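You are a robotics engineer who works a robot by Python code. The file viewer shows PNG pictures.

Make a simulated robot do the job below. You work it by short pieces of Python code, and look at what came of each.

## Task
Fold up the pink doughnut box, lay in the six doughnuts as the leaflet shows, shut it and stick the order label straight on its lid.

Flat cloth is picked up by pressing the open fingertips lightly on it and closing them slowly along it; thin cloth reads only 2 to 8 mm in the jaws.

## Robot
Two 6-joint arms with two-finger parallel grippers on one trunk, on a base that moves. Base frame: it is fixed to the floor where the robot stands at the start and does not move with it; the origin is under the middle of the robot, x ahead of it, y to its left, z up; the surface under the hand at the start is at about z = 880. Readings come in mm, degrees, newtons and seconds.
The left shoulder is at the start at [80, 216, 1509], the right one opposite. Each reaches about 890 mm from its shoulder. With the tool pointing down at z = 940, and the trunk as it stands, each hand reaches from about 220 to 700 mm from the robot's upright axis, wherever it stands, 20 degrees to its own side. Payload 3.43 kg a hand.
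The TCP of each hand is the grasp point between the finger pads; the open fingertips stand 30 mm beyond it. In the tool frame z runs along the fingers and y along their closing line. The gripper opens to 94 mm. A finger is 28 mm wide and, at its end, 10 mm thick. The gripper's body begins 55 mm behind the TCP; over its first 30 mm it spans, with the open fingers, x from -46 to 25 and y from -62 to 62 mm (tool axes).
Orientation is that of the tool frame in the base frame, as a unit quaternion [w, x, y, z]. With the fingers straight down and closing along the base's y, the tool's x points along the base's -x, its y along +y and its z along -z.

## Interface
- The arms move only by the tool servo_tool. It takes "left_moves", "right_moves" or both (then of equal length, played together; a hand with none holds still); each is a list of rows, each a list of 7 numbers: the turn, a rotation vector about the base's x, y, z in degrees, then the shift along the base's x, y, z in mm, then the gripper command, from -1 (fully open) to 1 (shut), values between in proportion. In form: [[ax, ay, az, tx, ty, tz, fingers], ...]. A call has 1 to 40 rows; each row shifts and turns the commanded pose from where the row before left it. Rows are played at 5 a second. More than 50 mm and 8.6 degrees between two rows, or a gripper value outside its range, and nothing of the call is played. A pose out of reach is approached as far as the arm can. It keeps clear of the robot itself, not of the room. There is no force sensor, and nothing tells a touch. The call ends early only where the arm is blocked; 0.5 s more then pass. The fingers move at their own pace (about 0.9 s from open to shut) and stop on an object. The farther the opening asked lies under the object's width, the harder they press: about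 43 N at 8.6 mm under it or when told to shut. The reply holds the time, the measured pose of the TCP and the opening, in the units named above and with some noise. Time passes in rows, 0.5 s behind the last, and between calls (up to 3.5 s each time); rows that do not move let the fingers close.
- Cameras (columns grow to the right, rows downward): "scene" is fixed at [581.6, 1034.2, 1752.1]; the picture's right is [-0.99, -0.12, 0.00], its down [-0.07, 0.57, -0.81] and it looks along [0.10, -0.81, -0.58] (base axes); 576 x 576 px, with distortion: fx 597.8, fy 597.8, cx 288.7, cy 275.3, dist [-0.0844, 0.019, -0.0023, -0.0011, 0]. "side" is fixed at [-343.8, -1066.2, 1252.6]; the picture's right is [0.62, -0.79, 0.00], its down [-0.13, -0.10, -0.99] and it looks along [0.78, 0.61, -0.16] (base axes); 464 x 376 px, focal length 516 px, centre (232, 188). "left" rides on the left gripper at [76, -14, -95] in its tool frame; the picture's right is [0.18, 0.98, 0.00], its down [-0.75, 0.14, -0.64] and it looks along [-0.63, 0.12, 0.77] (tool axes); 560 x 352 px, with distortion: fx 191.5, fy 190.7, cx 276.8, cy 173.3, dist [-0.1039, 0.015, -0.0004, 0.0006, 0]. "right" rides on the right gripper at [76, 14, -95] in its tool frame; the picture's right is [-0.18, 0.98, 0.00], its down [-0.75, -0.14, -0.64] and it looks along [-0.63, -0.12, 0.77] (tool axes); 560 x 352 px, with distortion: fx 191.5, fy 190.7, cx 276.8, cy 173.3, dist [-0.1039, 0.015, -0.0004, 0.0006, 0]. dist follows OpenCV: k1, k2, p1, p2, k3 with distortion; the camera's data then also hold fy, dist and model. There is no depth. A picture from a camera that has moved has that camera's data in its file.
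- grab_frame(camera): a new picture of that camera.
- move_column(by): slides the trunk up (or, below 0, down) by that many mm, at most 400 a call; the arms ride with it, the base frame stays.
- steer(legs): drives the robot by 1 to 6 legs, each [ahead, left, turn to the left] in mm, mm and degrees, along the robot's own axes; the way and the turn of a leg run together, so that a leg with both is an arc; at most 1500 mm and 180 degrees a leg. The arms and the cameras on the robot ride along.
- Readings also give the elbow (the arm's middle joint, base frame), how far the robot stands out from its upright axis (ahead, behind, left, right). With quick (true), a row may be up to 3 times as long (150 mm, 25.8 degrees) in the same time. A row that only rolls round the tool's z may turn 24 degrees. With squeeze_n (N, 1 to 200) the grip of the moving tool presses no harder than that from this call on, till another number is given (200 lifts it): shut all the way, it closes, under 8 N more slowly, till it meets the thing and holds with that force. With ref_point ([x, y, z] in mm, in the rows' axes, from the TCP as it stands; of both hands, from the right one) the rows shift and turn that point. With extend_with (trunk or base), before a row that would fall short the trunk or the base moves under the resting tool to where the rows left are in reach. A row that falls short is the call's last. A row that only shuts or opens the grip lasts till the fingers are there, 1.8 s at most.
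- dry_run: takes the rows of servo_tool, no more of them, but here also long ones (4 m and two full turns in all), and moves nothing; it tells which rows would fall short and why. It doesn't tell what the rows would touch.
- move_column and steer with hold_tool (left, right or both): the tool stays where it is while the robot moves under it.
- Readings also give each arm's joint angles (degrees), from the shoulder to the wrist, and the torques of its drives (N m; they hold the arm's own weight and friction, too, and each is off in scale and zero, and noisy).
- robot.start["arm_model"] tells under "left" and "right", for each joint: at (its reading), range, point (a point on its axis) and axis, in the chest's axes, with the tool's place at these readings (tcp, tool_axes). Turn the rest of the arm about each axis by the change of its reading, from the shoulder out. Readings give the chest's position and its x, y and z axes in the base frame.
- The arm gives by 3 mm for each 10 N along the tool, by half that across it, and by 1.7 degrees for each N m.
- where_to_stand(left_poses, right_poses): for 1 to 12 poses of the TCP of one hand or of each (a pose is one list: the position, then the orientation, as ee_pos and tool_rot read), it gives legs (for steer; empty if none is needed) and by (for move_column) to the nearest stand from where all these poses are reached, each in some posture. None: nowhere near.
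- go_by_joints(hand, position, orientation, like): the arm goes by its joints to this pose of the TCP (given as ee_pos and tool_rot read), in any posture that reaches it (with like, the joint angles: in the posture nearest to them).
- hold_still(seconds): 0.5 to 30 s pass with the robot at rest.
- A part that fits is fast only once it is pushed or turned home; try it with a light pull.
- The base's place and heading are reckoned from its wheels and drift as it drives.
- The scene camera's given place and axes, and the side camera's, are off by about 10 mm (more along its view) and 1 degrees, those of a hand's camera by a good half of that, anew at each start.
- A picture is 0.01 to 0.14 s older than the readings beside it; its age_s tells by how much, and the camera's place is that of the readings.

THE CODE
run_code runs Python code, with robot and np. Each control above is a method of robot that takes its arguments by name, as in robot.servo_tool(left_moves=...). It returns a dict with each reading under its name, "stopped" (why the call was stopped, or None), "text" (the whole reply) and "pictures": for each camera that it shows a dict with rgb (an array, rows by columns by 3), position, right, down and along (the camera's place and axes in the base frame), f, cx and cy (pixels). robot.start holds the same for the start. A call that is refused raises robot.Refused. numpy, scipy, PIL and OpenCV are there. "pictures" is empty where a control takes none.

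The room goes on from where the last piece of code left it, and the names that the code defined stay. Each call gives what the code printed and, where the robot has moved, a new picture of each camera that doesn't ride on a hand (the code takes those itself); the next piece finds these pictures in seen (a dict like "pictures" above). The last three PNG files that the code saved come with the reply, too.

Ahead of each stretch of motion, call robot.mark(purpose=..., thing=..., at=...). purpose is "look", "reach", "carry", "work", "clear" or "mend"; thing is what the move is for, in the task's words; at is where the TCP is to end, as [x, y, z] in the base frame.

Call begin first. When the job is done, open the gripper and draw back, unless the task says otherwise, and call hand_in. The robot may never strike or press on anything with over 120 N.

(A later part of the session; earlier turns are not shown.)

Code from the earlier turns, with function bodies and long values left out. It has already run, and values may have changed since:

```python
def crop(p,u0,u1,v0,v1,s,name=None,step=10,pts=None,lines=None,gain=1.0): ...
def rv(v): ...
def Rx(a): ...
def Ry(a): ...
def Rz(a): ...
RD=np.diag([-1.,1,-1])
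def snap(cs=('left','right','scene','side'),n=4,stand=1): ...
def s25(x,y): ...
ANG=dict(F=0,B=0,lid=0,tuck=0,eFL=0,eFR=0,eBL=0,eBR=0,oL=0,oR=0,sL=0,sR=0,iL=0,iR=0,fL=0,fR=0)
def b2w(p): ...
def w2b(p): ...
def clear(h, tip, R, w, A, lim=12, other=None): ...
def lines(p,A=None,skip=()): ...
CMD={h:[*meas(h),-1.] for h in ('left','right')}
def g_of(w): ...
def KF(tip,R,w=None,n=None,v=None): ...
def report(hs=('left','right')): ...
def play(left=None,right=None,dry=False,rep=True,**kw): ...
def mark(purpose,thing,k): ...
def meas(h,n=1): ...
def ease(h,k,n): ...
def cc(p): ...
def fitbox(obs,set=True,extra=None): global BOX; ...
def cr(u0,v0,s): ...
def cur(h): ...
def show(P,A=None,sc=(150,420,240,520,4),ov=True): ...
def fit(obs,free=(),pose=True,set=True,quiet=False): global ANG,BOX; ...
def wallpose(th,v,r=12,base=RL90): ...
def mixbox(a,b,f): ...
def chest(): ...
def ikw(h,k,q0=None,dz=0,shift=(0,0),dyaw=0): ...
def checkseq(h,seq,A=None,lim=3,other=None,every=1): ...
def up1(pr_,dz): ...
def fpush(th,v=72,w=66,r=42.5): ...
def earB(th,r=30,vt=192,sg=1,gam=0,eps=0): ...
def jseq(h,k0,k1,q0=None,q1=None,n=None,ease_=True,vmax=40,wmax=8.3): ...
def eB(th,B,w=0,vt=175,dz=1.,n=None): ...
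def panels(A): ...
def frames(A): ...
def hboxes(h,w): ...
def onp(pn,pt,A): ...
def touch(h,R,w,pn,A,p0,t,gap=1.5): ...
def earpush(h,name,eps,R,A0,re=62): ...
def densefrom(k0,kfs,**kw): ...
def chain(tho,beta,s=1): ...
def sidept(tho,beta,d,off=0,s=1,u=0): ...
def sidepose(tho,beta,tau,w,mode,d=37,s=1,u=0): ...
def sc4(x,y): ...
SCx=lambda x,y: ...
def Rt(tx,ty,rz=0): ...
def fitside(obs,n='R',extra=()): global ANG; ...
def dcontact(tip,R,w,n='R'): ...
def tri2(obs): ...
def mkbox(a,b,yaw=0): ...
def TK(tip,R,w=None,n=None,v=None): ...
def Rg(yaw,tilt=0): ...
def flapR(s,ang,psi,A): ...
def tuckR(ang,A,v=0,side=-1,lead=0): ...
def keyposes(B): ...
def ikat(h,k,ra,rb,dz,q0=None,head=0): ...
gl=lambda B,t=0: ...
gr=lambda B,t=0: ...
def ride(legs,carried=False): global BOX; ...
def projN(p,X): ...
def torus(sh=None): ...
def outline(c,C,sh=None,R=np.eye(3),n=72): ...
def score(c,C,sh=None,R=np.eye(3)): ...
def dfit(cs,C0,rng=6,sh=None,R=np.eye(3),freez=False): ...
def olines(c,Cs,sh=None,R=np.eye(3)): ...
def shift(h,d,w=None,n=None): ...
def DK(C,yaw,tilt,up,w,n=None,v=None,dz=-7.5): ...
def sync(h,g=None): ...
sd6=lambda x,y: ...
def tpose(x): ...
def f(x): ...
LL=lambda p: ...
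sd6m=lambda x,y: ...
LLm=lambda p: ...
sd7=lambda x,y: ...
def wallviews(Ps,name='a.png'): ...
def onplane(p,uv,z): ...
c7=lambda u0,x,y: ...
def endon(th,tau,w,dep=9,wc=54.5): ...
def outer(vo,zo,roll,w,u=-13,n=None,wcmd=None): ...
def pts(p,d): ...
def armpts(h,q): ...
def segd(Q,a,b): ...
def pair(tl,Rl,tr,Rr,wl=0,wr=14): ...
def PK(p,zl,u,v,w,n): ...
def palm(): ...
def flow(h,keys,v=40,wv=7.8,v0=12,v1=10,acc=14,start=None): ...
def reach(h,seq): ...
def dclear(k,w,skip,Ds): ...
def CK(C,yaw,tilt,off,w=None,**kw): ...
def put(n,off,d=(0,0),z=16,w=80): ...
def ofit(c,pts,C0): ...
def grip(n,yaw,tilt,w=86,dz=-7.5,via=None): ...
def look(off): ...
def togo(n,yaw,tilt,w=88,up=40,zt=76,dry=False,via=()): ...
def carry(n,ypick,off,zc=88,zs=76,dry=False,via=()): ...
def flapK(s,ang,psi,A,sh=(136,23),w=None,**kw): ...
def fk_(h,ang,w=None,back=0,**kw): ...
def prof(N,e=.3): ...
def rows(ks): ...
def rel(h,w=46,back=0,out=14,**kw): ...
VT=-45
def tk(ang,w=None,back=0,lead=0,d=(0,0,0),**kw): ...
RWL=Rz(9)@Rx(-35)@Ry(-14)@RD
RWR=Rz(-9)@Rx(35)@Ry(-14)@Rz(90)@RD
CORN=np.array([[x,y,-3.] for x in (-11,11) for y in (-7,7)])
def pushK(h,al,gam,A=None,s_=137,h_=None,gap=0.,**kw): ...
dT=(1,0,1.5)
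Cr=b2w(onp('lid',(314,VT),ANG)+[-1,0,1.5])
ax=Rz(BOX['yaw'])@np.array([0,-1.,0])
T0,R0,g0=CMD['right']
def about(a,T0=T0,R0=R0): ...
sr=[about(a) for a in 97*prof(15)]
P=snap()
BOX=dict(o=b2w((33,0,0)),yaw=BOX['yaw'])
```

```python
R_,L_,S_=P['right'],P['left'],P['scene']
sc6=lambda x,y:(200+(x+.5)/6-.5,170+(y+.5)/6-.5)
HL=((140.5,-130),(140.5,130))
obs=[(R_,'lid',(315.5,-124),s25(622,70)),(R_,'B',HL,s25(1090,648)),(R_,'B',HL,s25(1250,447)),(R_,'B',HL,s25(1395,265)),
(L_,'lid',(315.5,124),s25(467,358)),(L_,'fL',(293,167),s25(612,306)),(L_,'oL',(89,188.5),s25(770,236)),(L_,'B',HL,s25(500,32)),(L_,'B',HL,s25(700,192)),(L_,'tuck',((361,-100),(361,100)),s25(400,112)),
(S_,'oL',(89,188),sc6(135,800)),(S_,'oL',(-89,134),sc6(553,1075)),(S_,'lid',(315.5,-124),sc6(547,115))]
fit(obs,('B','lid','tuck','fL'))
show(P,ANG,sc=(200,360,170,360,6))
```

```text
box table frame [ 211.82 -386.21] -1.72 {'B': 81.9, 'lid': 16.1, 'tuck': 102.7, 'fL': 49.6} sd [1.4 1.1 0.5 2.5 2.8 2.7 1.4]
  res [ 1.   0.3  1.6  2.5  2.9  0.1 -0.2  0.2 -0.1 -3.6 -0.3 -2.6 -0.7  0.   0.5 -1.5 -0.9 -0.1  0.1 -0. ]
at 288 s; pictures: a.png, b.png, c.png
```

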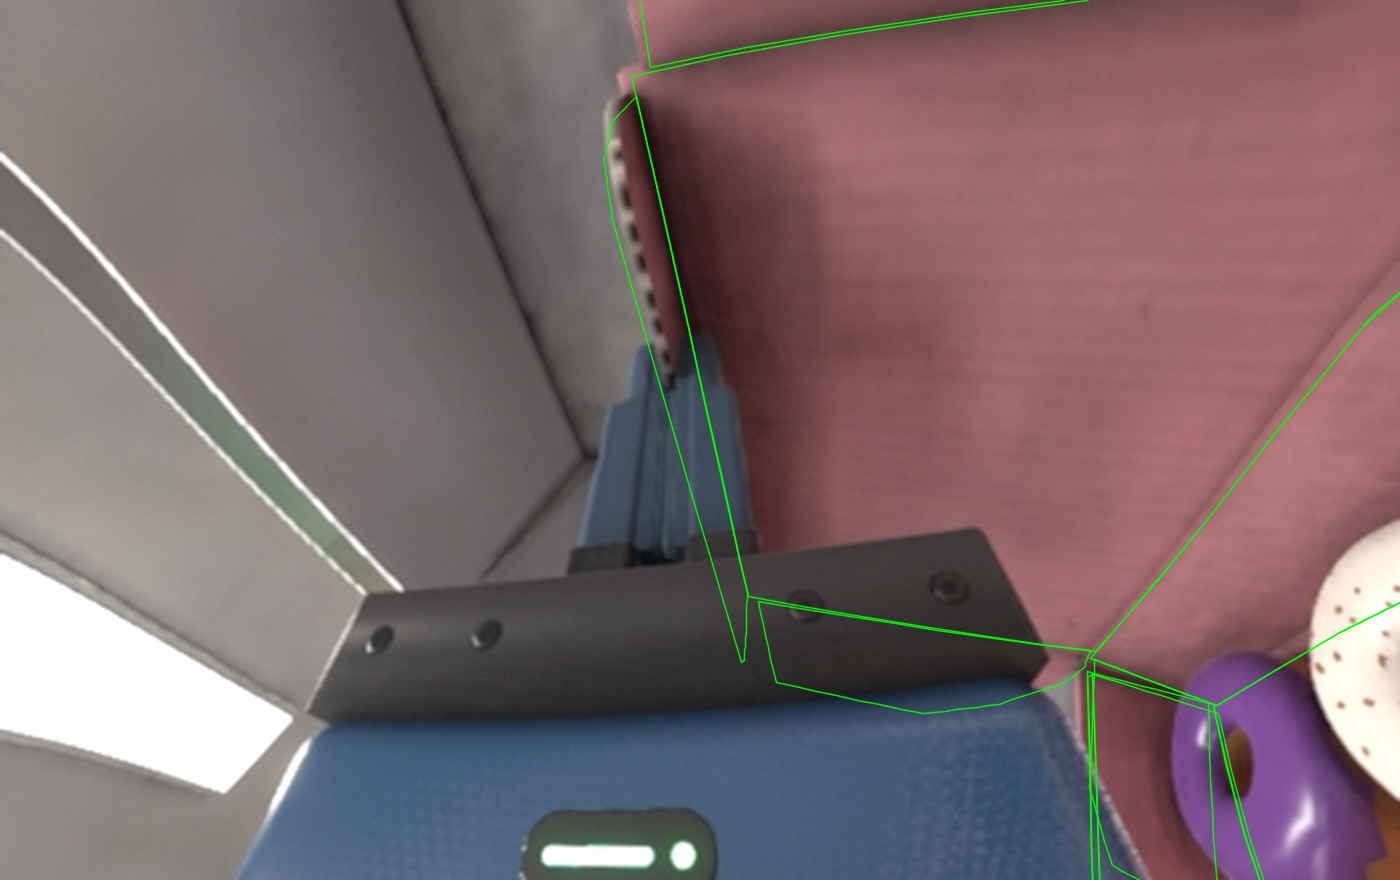

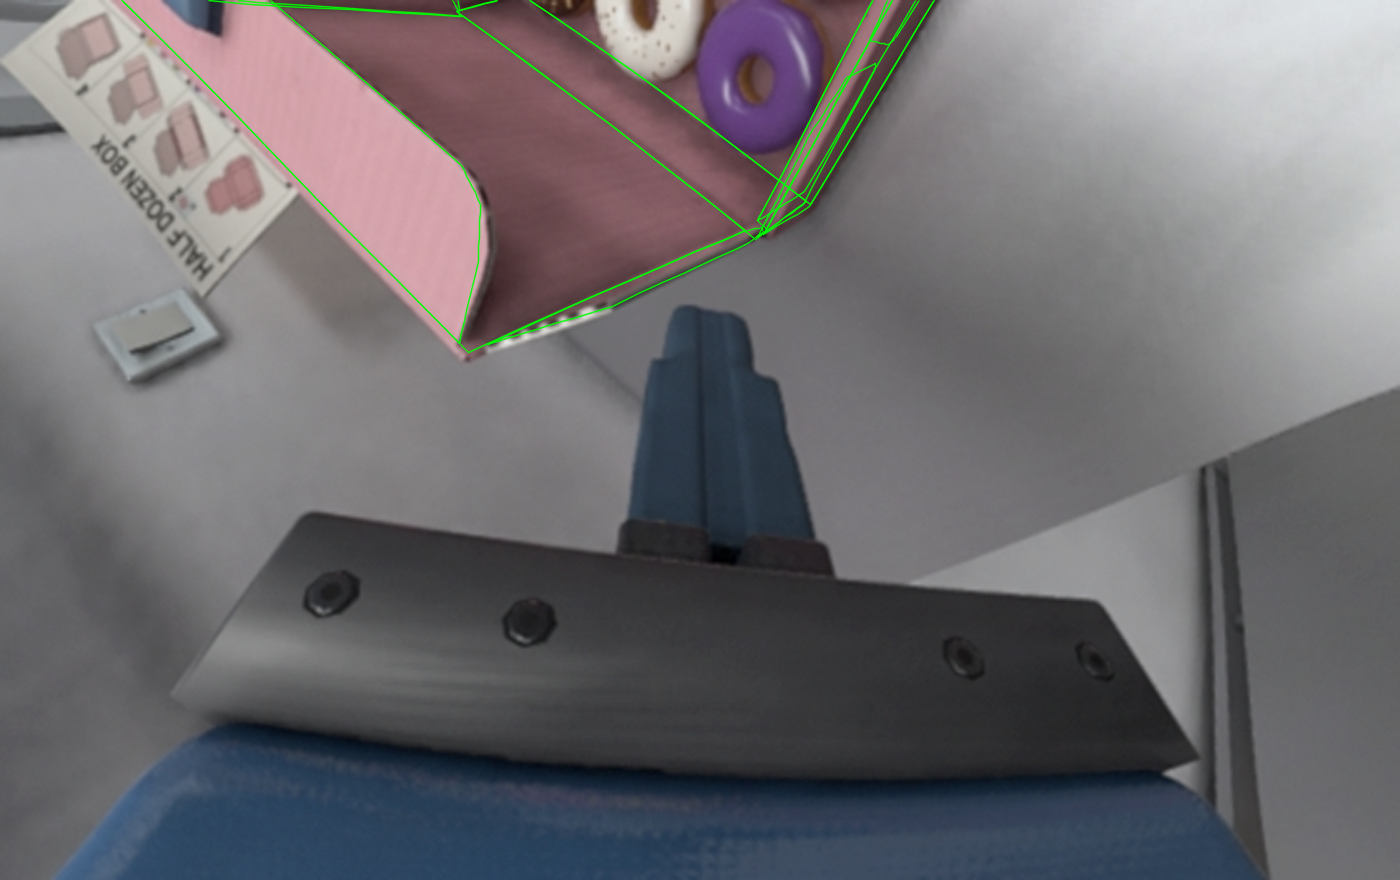

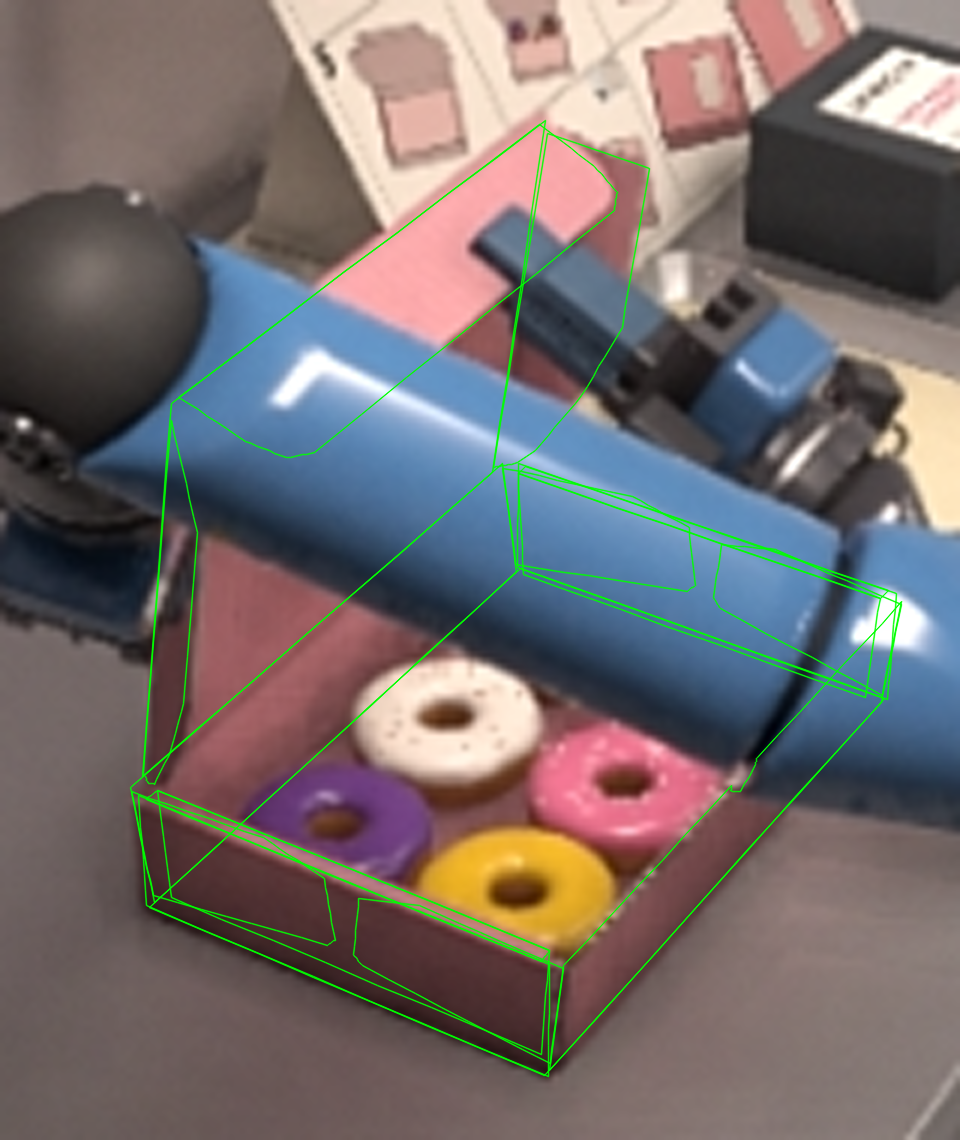

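```python
sr=[(about(a)[0],about(a)[1],g_of(64)) for a in 97-36*prof(5)]
mark('clear','tuck flap of the lid',sr[-1][0])
play(right=sr)
P=snap(); ANG.update(B=84,lid=9,tuck=54); show(P,ANG,sc=(200,360,170,360,6))
```

```text
t 289.8 chest z 1506.5
left tip(box) [ 40.46 176.66 191.48] meas-cmd [-1.3   0.31  0.19] rot [-0.13 -0.12 -0.27] w 0.3 q [  18.   17.   95.   37. -100.    5.]
right tip(box) [ 47.63 -43.34 231.14] meas-cmd [ 0.43  1.11 -0.89] rot [0.01 0.11 0.32] w 63.6 q [-41.  -1.  98. -70. -45. -20.]
at 290 s; pictures: scene, side, a.png, b.png, c.png
```

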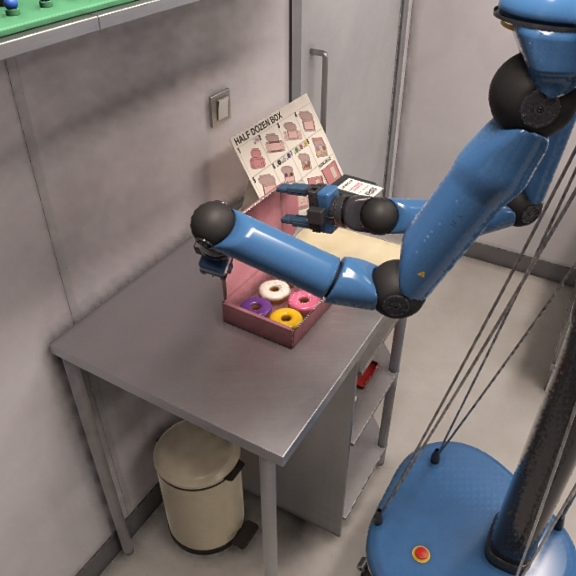

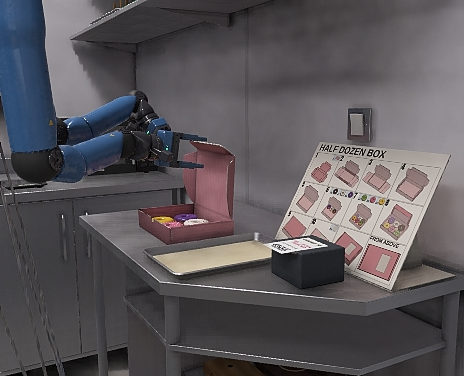

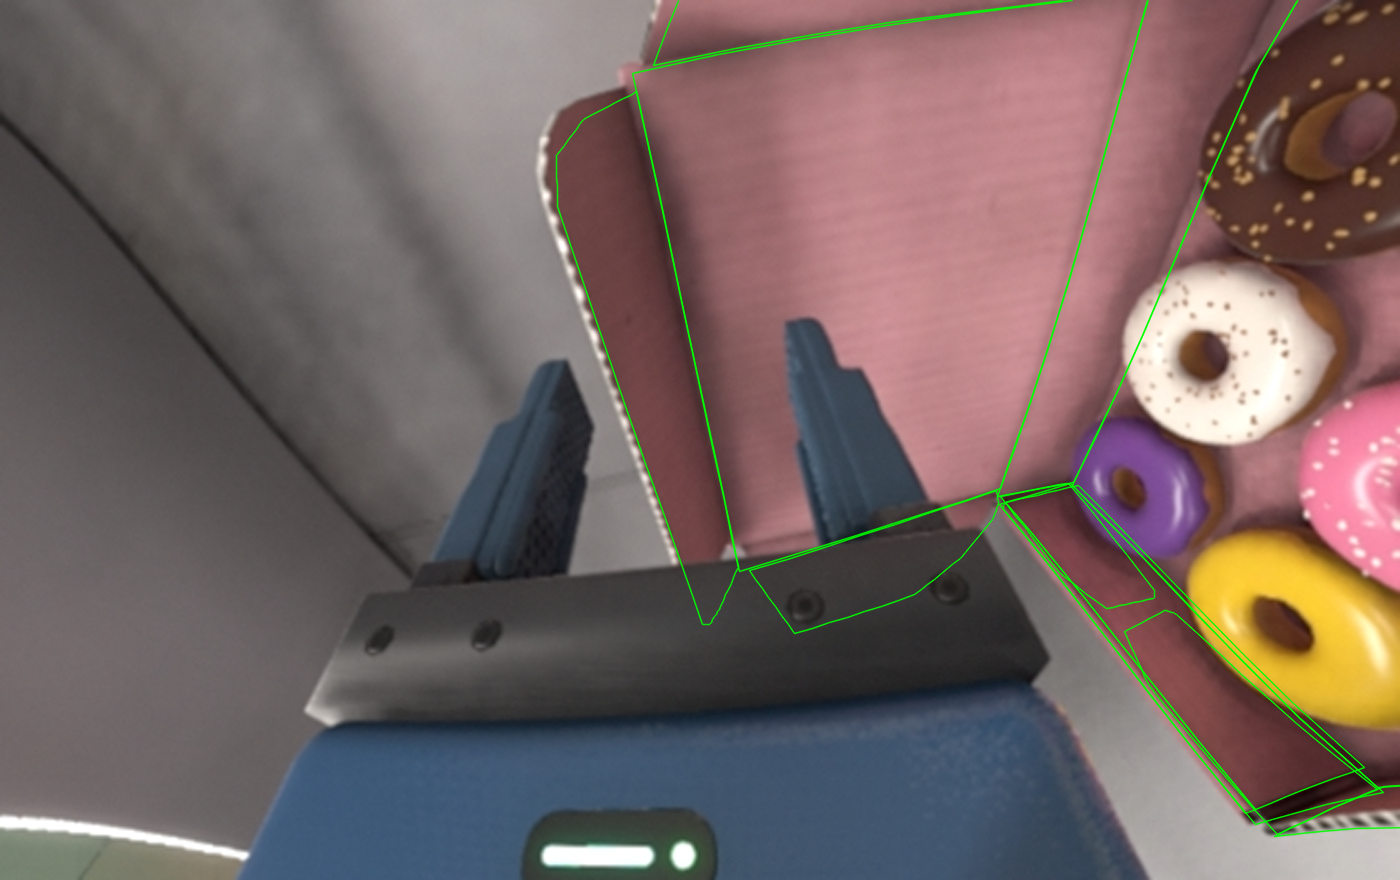

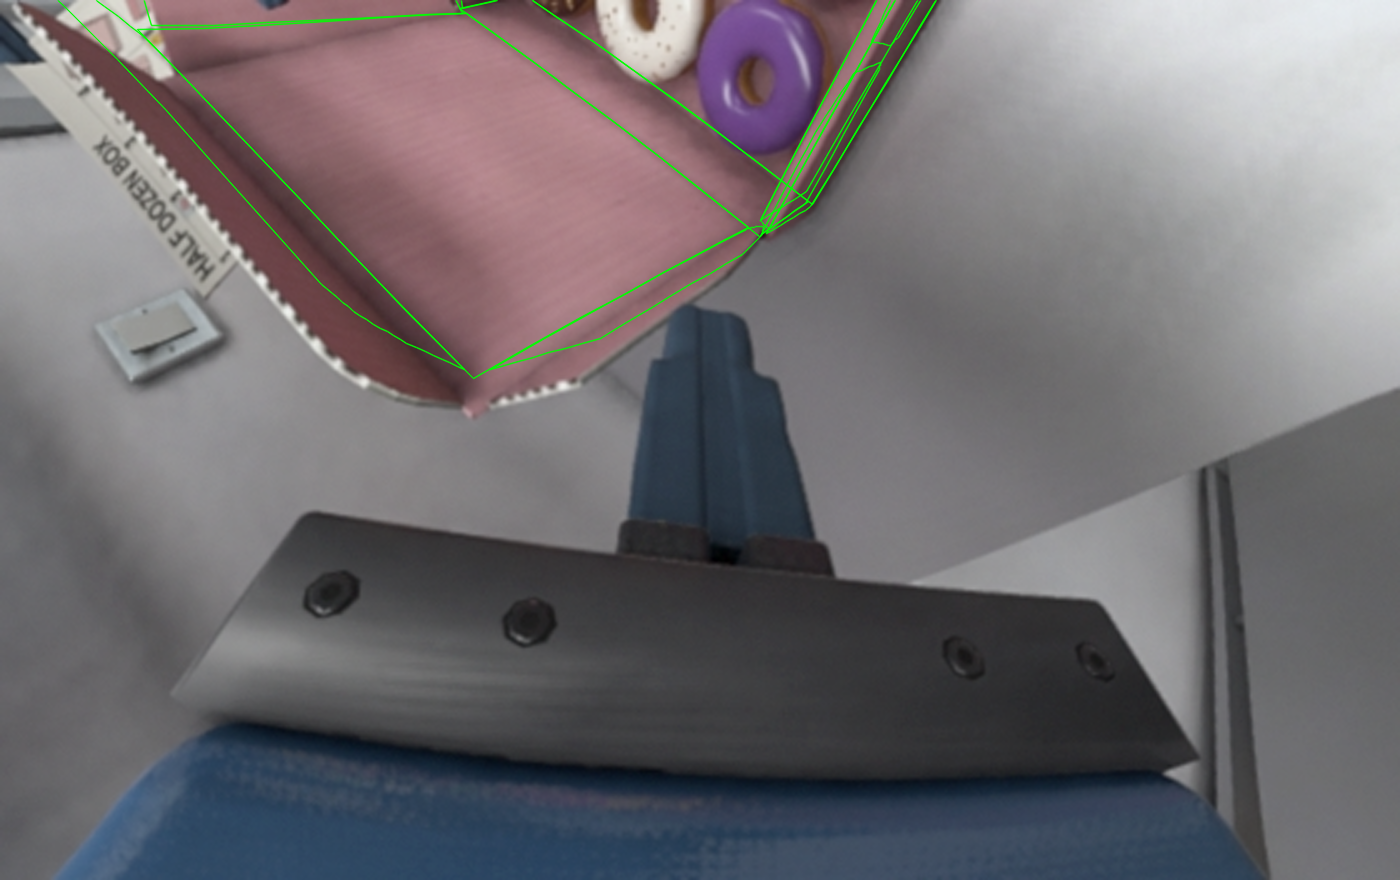

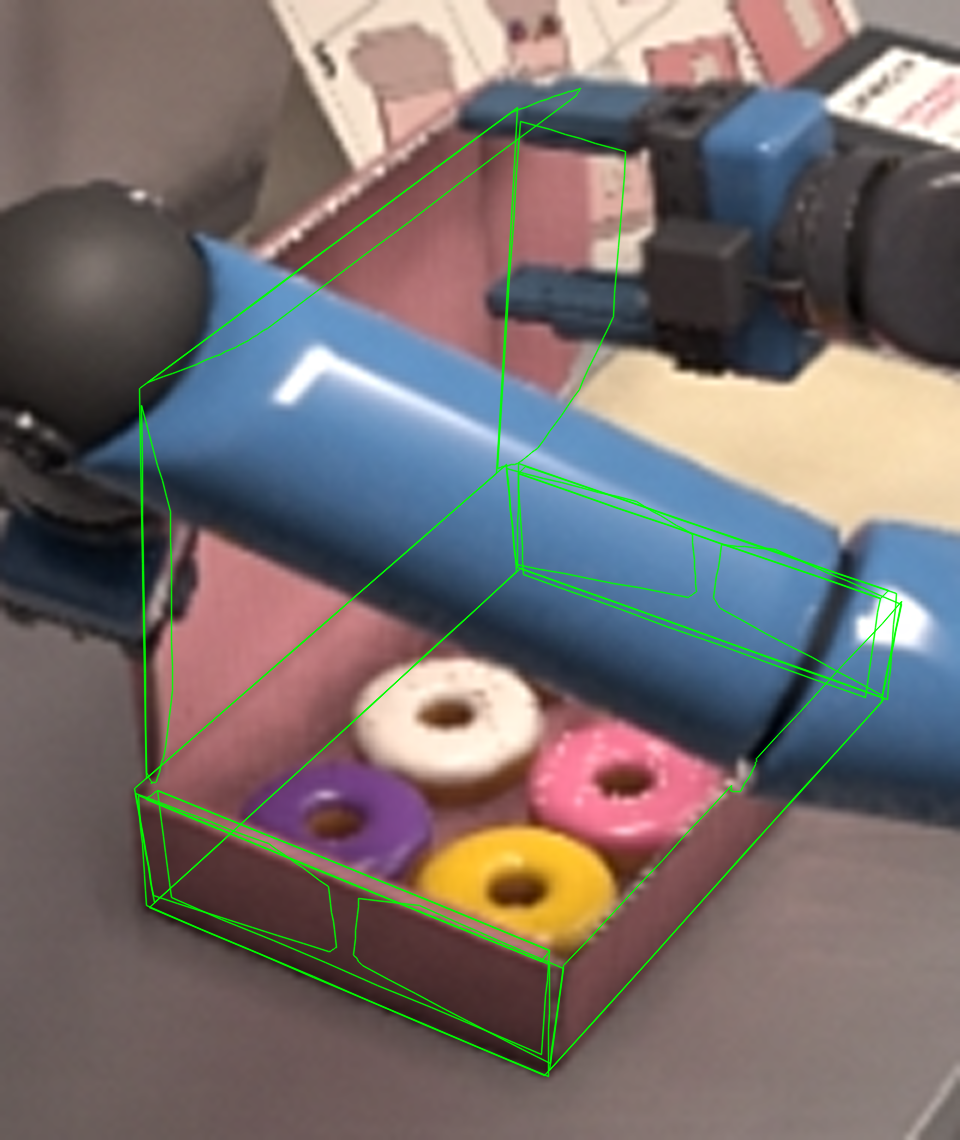

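```python
R_,L_,S_=P['right'],P['left'],P['scene']
ANG.update(B=85,lid=1)
TE=((362,-100),(362,100))
obs=[(R_,'lid',(315.5,-124),s25(622,70)),(R_,'tuck',TE,s25(560,245)),(R_,'tuck',TE,s25(670,545)),(R_,'B',(140.5,130),s25(993,497)),(R_,'F',(-141,131),s25(1270,833)),(R_,'oL',(-89,188.5),s25(1250,823)),
(L_,'lid',(315.5,124),s25(470,414)),(L_,'fL',(293,167),s25(580,380)),(L_,'oL',(89,188.5),s25(770,236)),(L_,'B',HL,s25(500,32)),(L_,'B',HL,s25(700,185)),(L_,'tuck',TE,s25(130,135)),(L_,'tuck',TE,s25(300,325)),(L_,'lid',(315.5,-124),s25(165,82)),
(S_,'oL',(89,188),sc6(135,800)),(S_,'oL',(-89,134),sc6(553,1075))]
fit(obs,('lid','tuck','fL')); ANG['fR']=ANG['fL']
AL0=180-ANG['B']-ANG['lid']; print('alpha',AL0)
DO={'left':np.array([0,1.5,0]),'right':np.array([0,-0.5,0])}
kRs=KF(pushK('right',AL0,50)[1]+DO['right']+[0,-13,0],RWR,0); kLs=KF(pushK('left',AL0,50)[1]+DO['left']+[0,13,0],RWL,0)
T,R,g=CMD['right']
sr=flow('right',[dict(T=T-22*R[:,2],R=rv(-ax*6)@R,g=g,r=14),dict(KF((15,-150,215),Rz(-4)@Rx(16)@Ry(-45)@Rz(90)@RD,0),r=50),dict(KF(w2b(kRs['T']+30*kRs['R'][:,2])+[-25,-8,4],Rz(-8)@Rx(32)@Ry(-20)@Rz(90)@RD,0),r=15),kRs])
reach('right',sr); checkseq('right',[(a,b,c_) for a,b,c_ in sr],lim=10)
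print([tuple(w2b(T+30*R[:,2]).round().astype(int).tolist())+(round((1-g)*47),) for T,R,g in sr])
sl=flow('left',[kLs],v=12,v0=6,v1=5,acc=5); reach('left',sl); checkseq('left',sl,lim=8)
```

```text
box table frame [ 213.03 -386.67] -1.39 {'lid': 1.1, 'tuck': 52.0, 'fL': 50.2} sd [0.7 0.9 0.3 0.4 1.  1.4]
  res [ 0.5 -0.4  0.3 -0.7  1.6 -0.1  0.   0.9 -0.3  0.3  2.6  0.7  0.3 -0.2 -2.8 -0.1 -1.7 -0.9  1.2 -0.4 -0.9  0.2  0.3 -1.5 -0.8 -0.4]
alpha 93.94491630778823
12 rows; ik err 0.0 q min [-42.  -5.  96. -64. -91. -71.] max [  3.  17. 120.  31. -48. -25.] max step [ 6.  4.  6. 13.  6.  8.]
[(34, -45, 232, 64), (23, -55, 231, 58), (21, -77, 227, 44), (19, -99, 223, 31), (18, -120, 220, 17), (20, -138, 216, 3), (25, -153, 211, 0), (32, -164, 206, 0), (42, -173, 201, 0), (54, -179, 197, 0), (68, -178, 193, 0), (80, -175, 191, 0)]
5 rows; ik err 0.0 q min [  16.   18.   86.   36. -100.    4.] max [ 18.  23.  94.  37. -97.   5.] max step [0. 2. 2. 0. 1. 0.]
at 290 s; pictures: none, as the robot has not moved
```

```python
mark('reach','side flaps of the lid',kRs)
play(left=[tuple(CMD['left'])]*(len(sr)-len(sl))+sl,right=sr)
P=snap(); show(P,ANG,sc=(190,370,160,370,5))
```

```text
t 292.8 chest z 1506.5
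left tip(box) [ 82.21 173.29 190.98] meas-cmd [-1.21 -0.25 -0.19] rot [-0.21  0.06 -0.14] w 0.3 q [ 16.  24.  86.  37. -97.   4.]
right tip(box) [  80.39 -174.33  191.85] meas-cmd [0.9  0.32 0.45] rot [ 0.01 -0.01  0.14] w 0.2 q [  3.  17.  96.  31. -91. -71.]
at 293 s; pictures: scene, side, a.png, b.png, c.png
```

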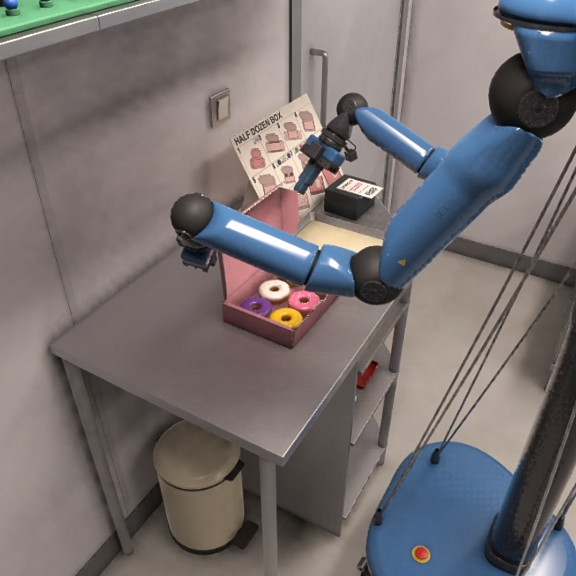

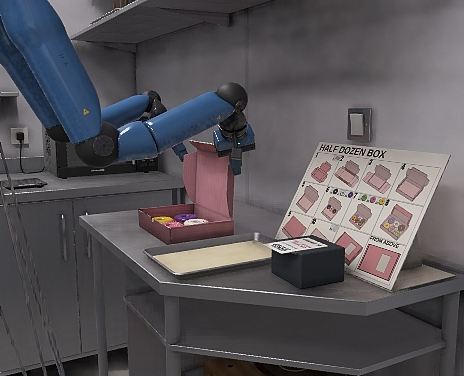

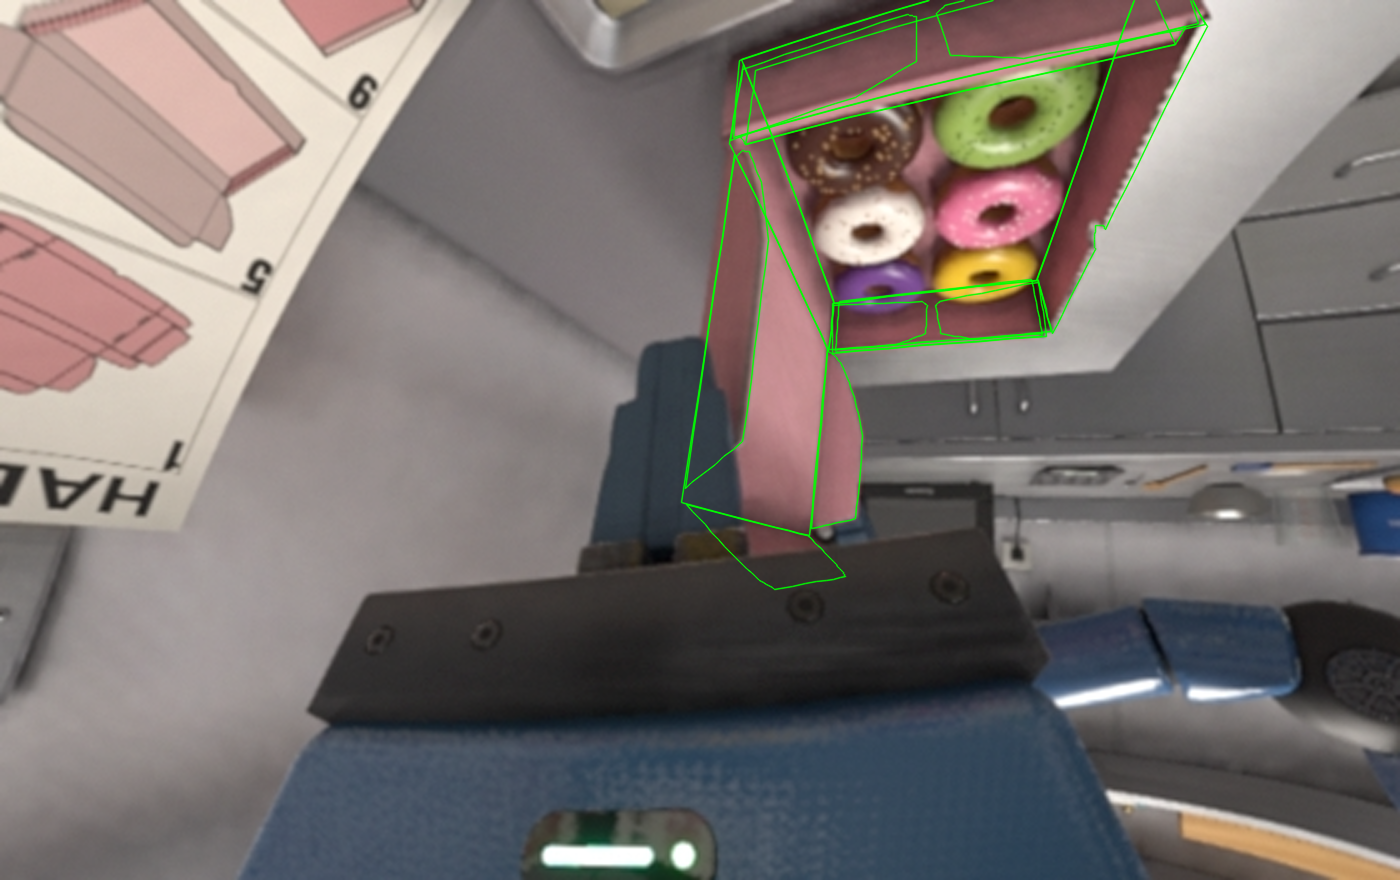

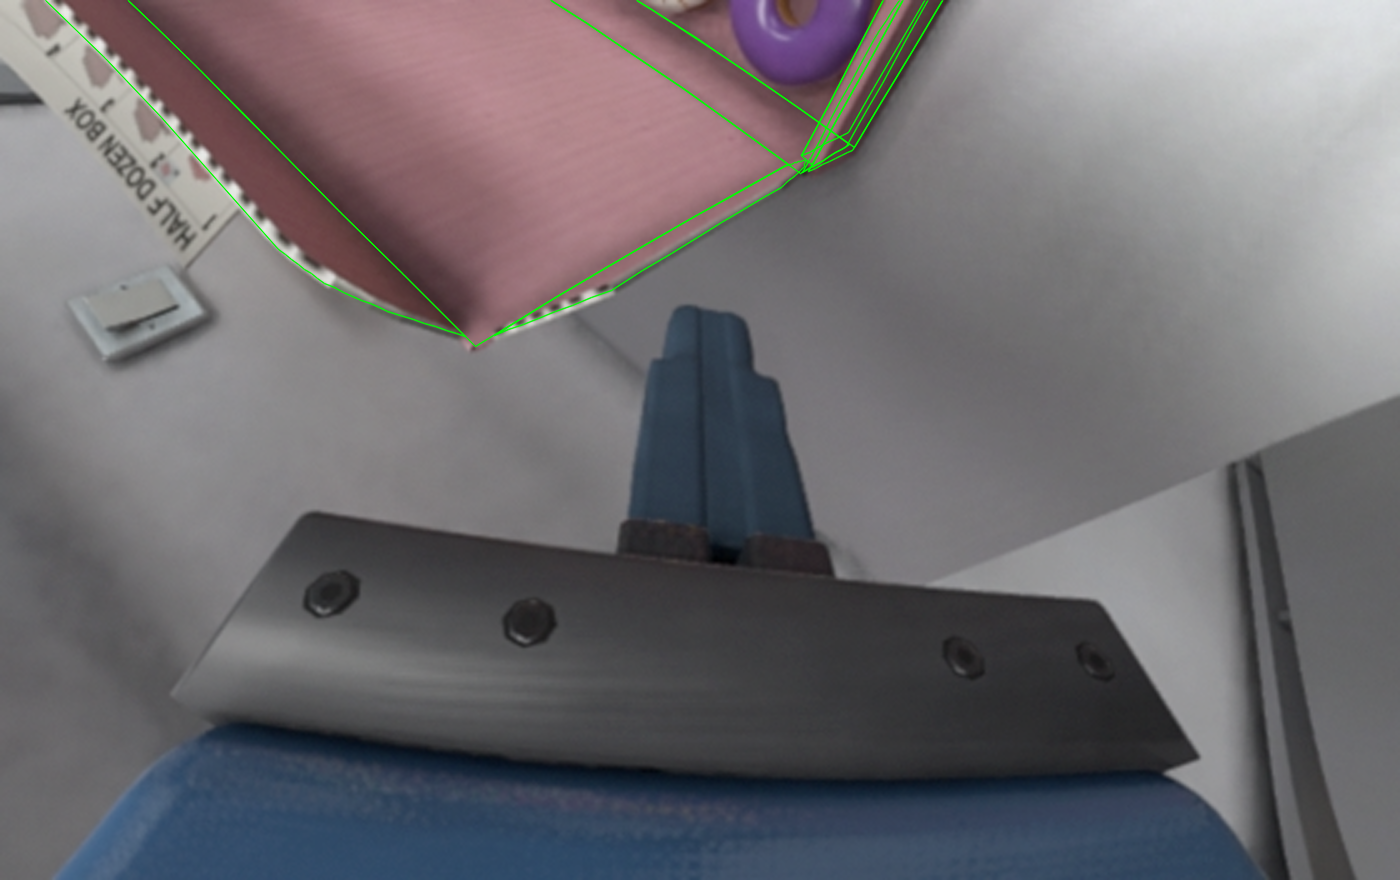

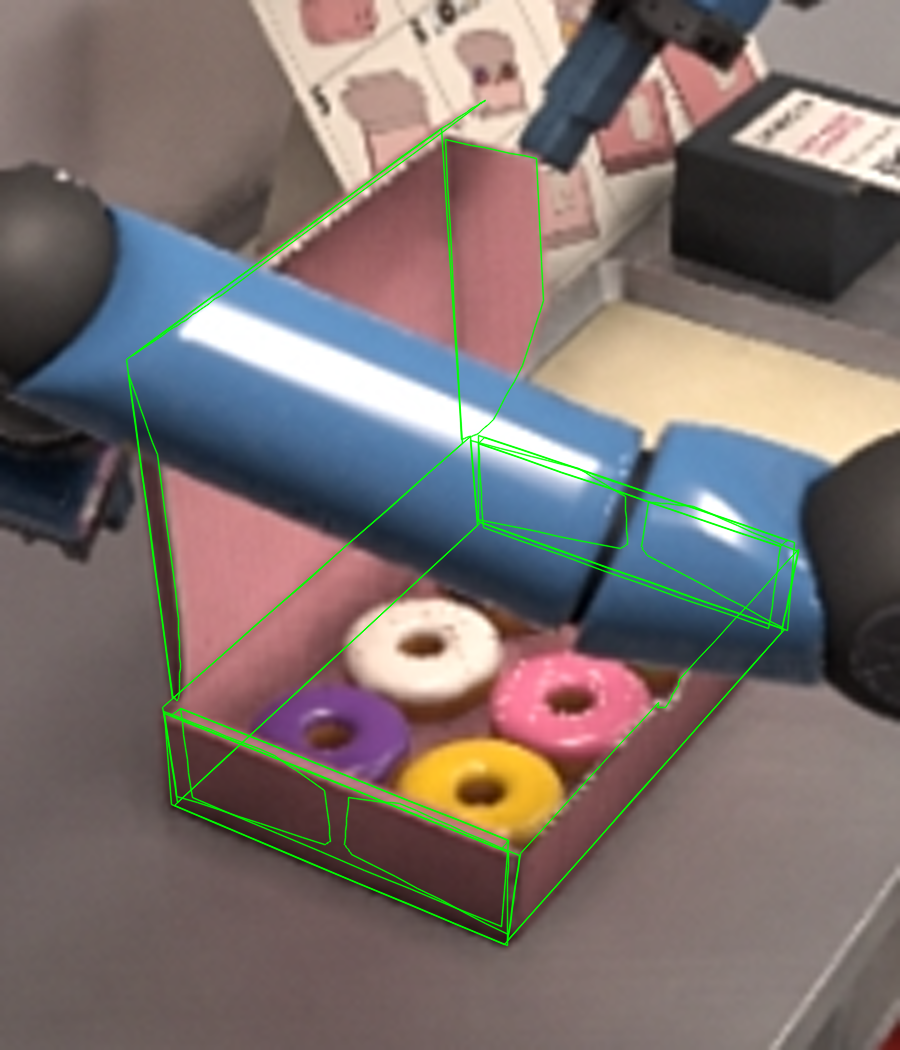

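```python
P=snap(); show(P,ANG); report()
```

```text
left tip(box) [ 82.21 173.29 190.98] meas-cmd [-1.21 -0.25 -0.19] rot [-0.21  0.06 -0.14] w 0.3 q [ 16.  24.  86.  37. -97.   4.]
right tip(box) [  80.39 -174.33  191.85] meas-cmd [0.9  0.32 0.45] rot [ 0.01 -0.01  0.14] w 0.2 q [  3.  17.  96.  31. -91. -71.]
at 293 s; pictures: a.png, b.png, c.png
```

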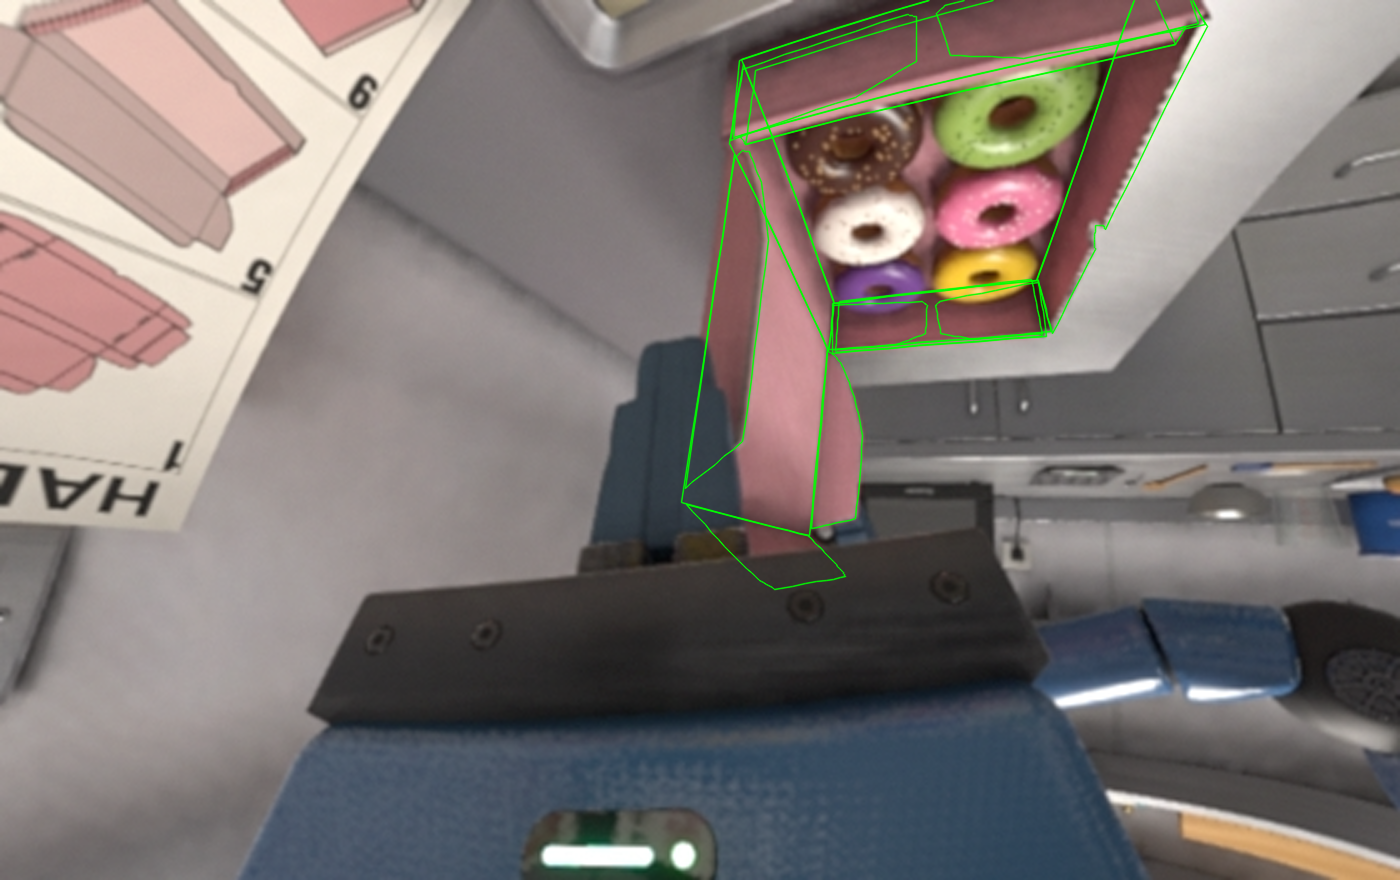

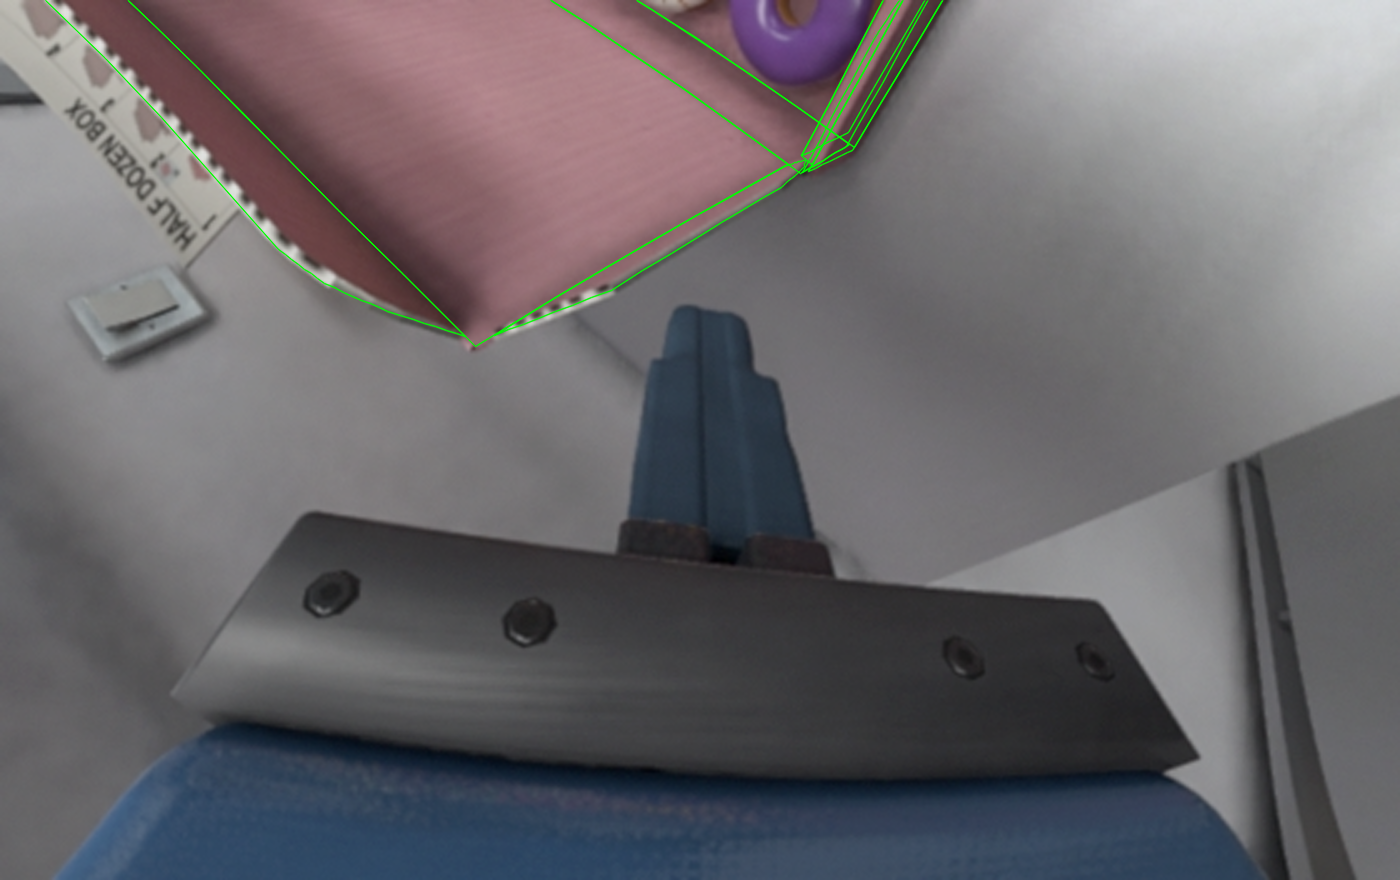

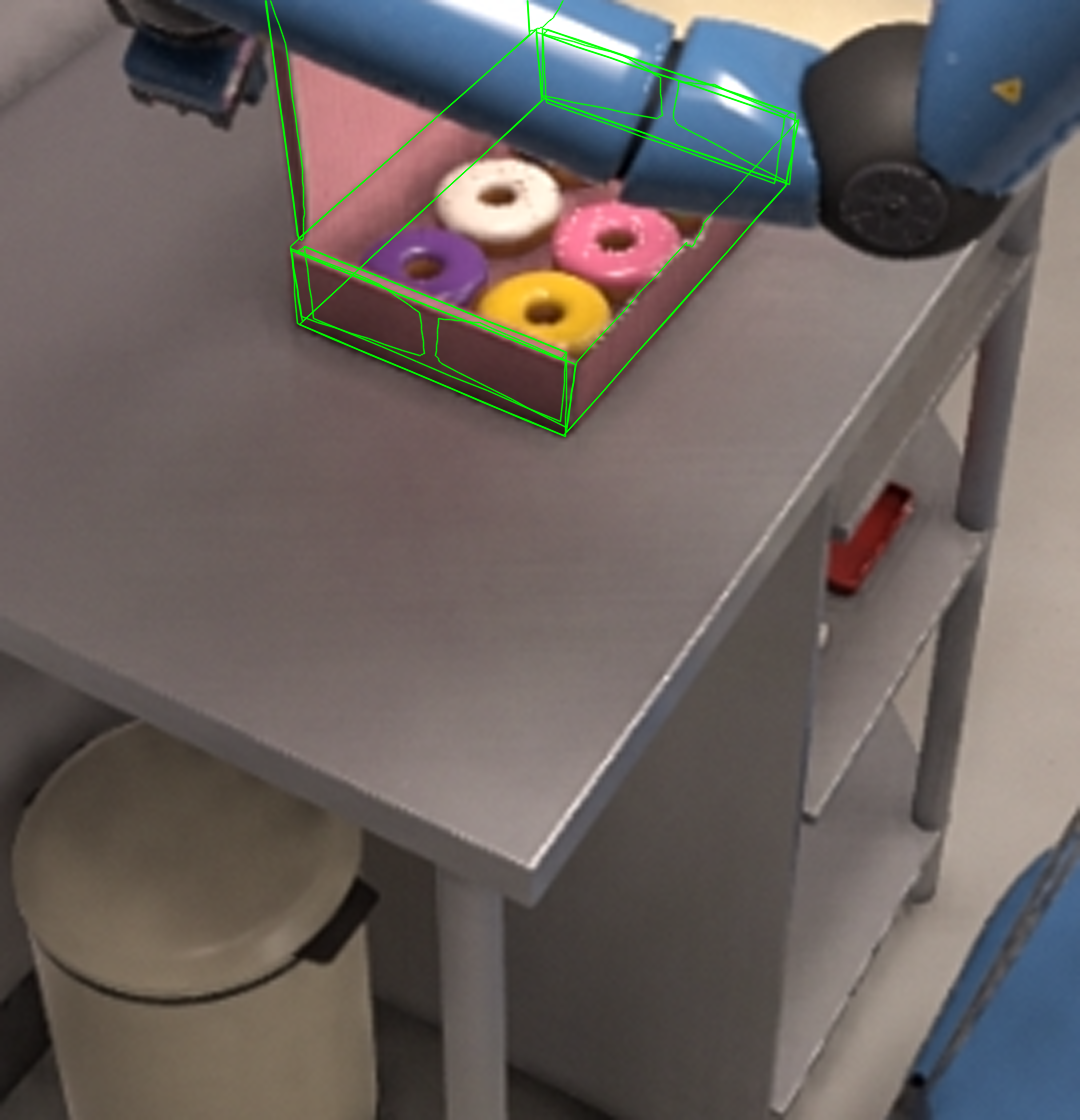

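```python
print(CORN)
for h in ('left','right'):
    for al,gam,gap in [(94,50,4),(94,50,0),(93,65,0),(92,80,0),(90,90,0),(88,98,0),(70,100,0),(50,100,0),(35,100,0),(22,100,0)]:
        k,tip,A,ct=pushK(h,al,gam,gap=gap)
        R=RWL if h=='left' else RWR
        print(h,al,gam,tip.round(1),ct,clear(h,tip,R,0,A,lim=8))
```

```text
[[-11.  -7.  -3.]
 [-11.   7.  -3.]
 [ 11.  -7.  -3.]
 [ 11.   7.  -3.]]
left 94 50 [ 83.6 164.4 191.1] (140, 44) [('fL', 'tip-', 4.0)]
left 94 50 [ 83.6 159.2 191.1] (140, 41) [('fL', 'tip+', 5.1), ('fL', 'tip-', 0.3)]
left 93 65 [ 81.1 147.6 191. ] (141, 34) [('fL', 'tip+', 6.8), ('fL', 'tip-', 0.8)]
left 92 80 [ 78.6 138.9 190.8] (141, 30) [('fL', 'tip+', 6.9), ('fL', 'tip-', 2.8)]
left 90 90 [ 73.6 133.8 190.2] (141, 29) [('fL', 'tip+', 7.4), ('fL', 'tip-', 2.9)]
left 88 98 [ 68.7 129.8 189.5] (142, 29) [('lid', 'tip-', 5.7), ('fL', 'tip+', 7.9), ('fL', 'tip-', 2.7)]
left 70 100 [ 26.1 128.8 175. ] (145, 28) [('lid', 'tip-', 5.1), ('fL', 'tip-', 1.0)]
left 50 100 [-13.  129.  143.8] (147, 27) [('lid', 'tip-', 6.4), ('fL', 'tip-', 0.2)]
left 35 100 [-33.7 129.2 112.3] (148, 26) [('fL', 'tip-', 1.8)]
left 22 100 [-44.3 129.5  81.3] (148, 25) [('fL', 'tip-', 1.4), ('fL', 'fing-', 6.6)]
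right 94 50 [  79.7 -166.4  191.4] (144, 44) [('fR', 'tip+', 3.6)]
right 94 50 [  79.7 -161.2  191.4] (144, 41) [('fR', 'tip+', 1.3), ('fR', 'tip-', 7.9)]
right 93 65 [  77.2 -149.7  191.2] (144, 33) [('fR', 'tip+', 1.0), ('fR', 'tip-', 6.6)]
right 92 80 [  74.7 -141.   190.9] (144, 30) [('fR', 'tip+', 1.3), ('fR', 'tip-', 4.5)]
right 90 90 [  69.8 -135.9  190.2] (144, 28) [('fR', 'tip+', 1.1), ('fR', 'tip-', 3.8)]
right 88 98 [  64.9 -131.9  189.3] (145, 28) [('fR', 'tip+', 1.1), ('fR', 'tip-', 3.1)]
right 70 100 [  23.  -131.2  173.8] (146, 27) [('fR', 'tip+', -0.0), ('fR', 'tip-', 3.7)]
right 50 100 [ -15.2 -131.5  142. ] (147, 25) [('fR', 'tip+', 1.3), ('fR', 'tip-', 1.9)]
right 35 100 [ -35.1 -131.8  110.4] (146, 23) [('fR', 'tip+', 1.2), ('fR', 'tip-', 2.9)]
right 22 100 [ -45.  -132.    79.5] (145, 22) [('fR', 'tip+', 0.6), ('fR', 'tip-', 1.8)]
at 293 s; pictures: none, as the robot has not moved
```

```python
def seqW3(h,st,**kw):
    ks=[]
    for al,gam,gap,v in st:
        k,tip,A,ct=pushK(h,al,gam,gap=gap); k['v']=v; k['r']=6; ks.append(k)
    return ks,A
st=[(94,50,0,8),(93,65,0,6),(92,80,0,6),(90,90,0,6),(87,98,0,6),(80,100,0,8)]
kl,A1=seqW3('left',st); kr,A2=seqW3('right',st)
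sl=flow('left',kl,v=8,v0=6,v1=5); sr=flow('right',kr,v=8,v0=6,v1=5)
print(len(sl),len(sr)); reach('left',sl); reach('right',sr)
mark('work','side flaps of the lid',kr[-1])
r=play(sl,sr)
ANG.update(lid=180-80-ANG['B'],fL=100,fR=100)
P=snap(); show(P,ANG,sc=(190,370,160,370,5))
```

```text
10 10
10 rows; ik err 0.0 q min [ 12.  16.  86.  35. -97.   5.] max [ 15.  23.  96.  36. -96.   8.] max step [1. 1. 2. 0. 0. 1.]
10 rows; ik err 0.0 q min [ -3.  12.  96.  29. -90. -70.] max [  2.  17. 102.  31. -89. -66.] max step [1. 1. 1. 0. 0. 1.]
t 295.2 chest z 1506.5
left tip(box) [ 48.63 130.35 184.83] meas-cmd [-0.52  0.18  0.04] rot [-0.12 -0.1  -0.26] w 0.3 q [ 12.  16.  96.  36. -97.   8.]
right tip(box) [  45.62 -131.47  185.16] meas-cmd [-0.11  0.15  1.05] rot [-0.17 -0.18 -0.01] w 0.2 q [ -3.  12. 102.  29. -89. -66.]
at 295 s; pictures: scene, side, a.png, b.png, c.png
```

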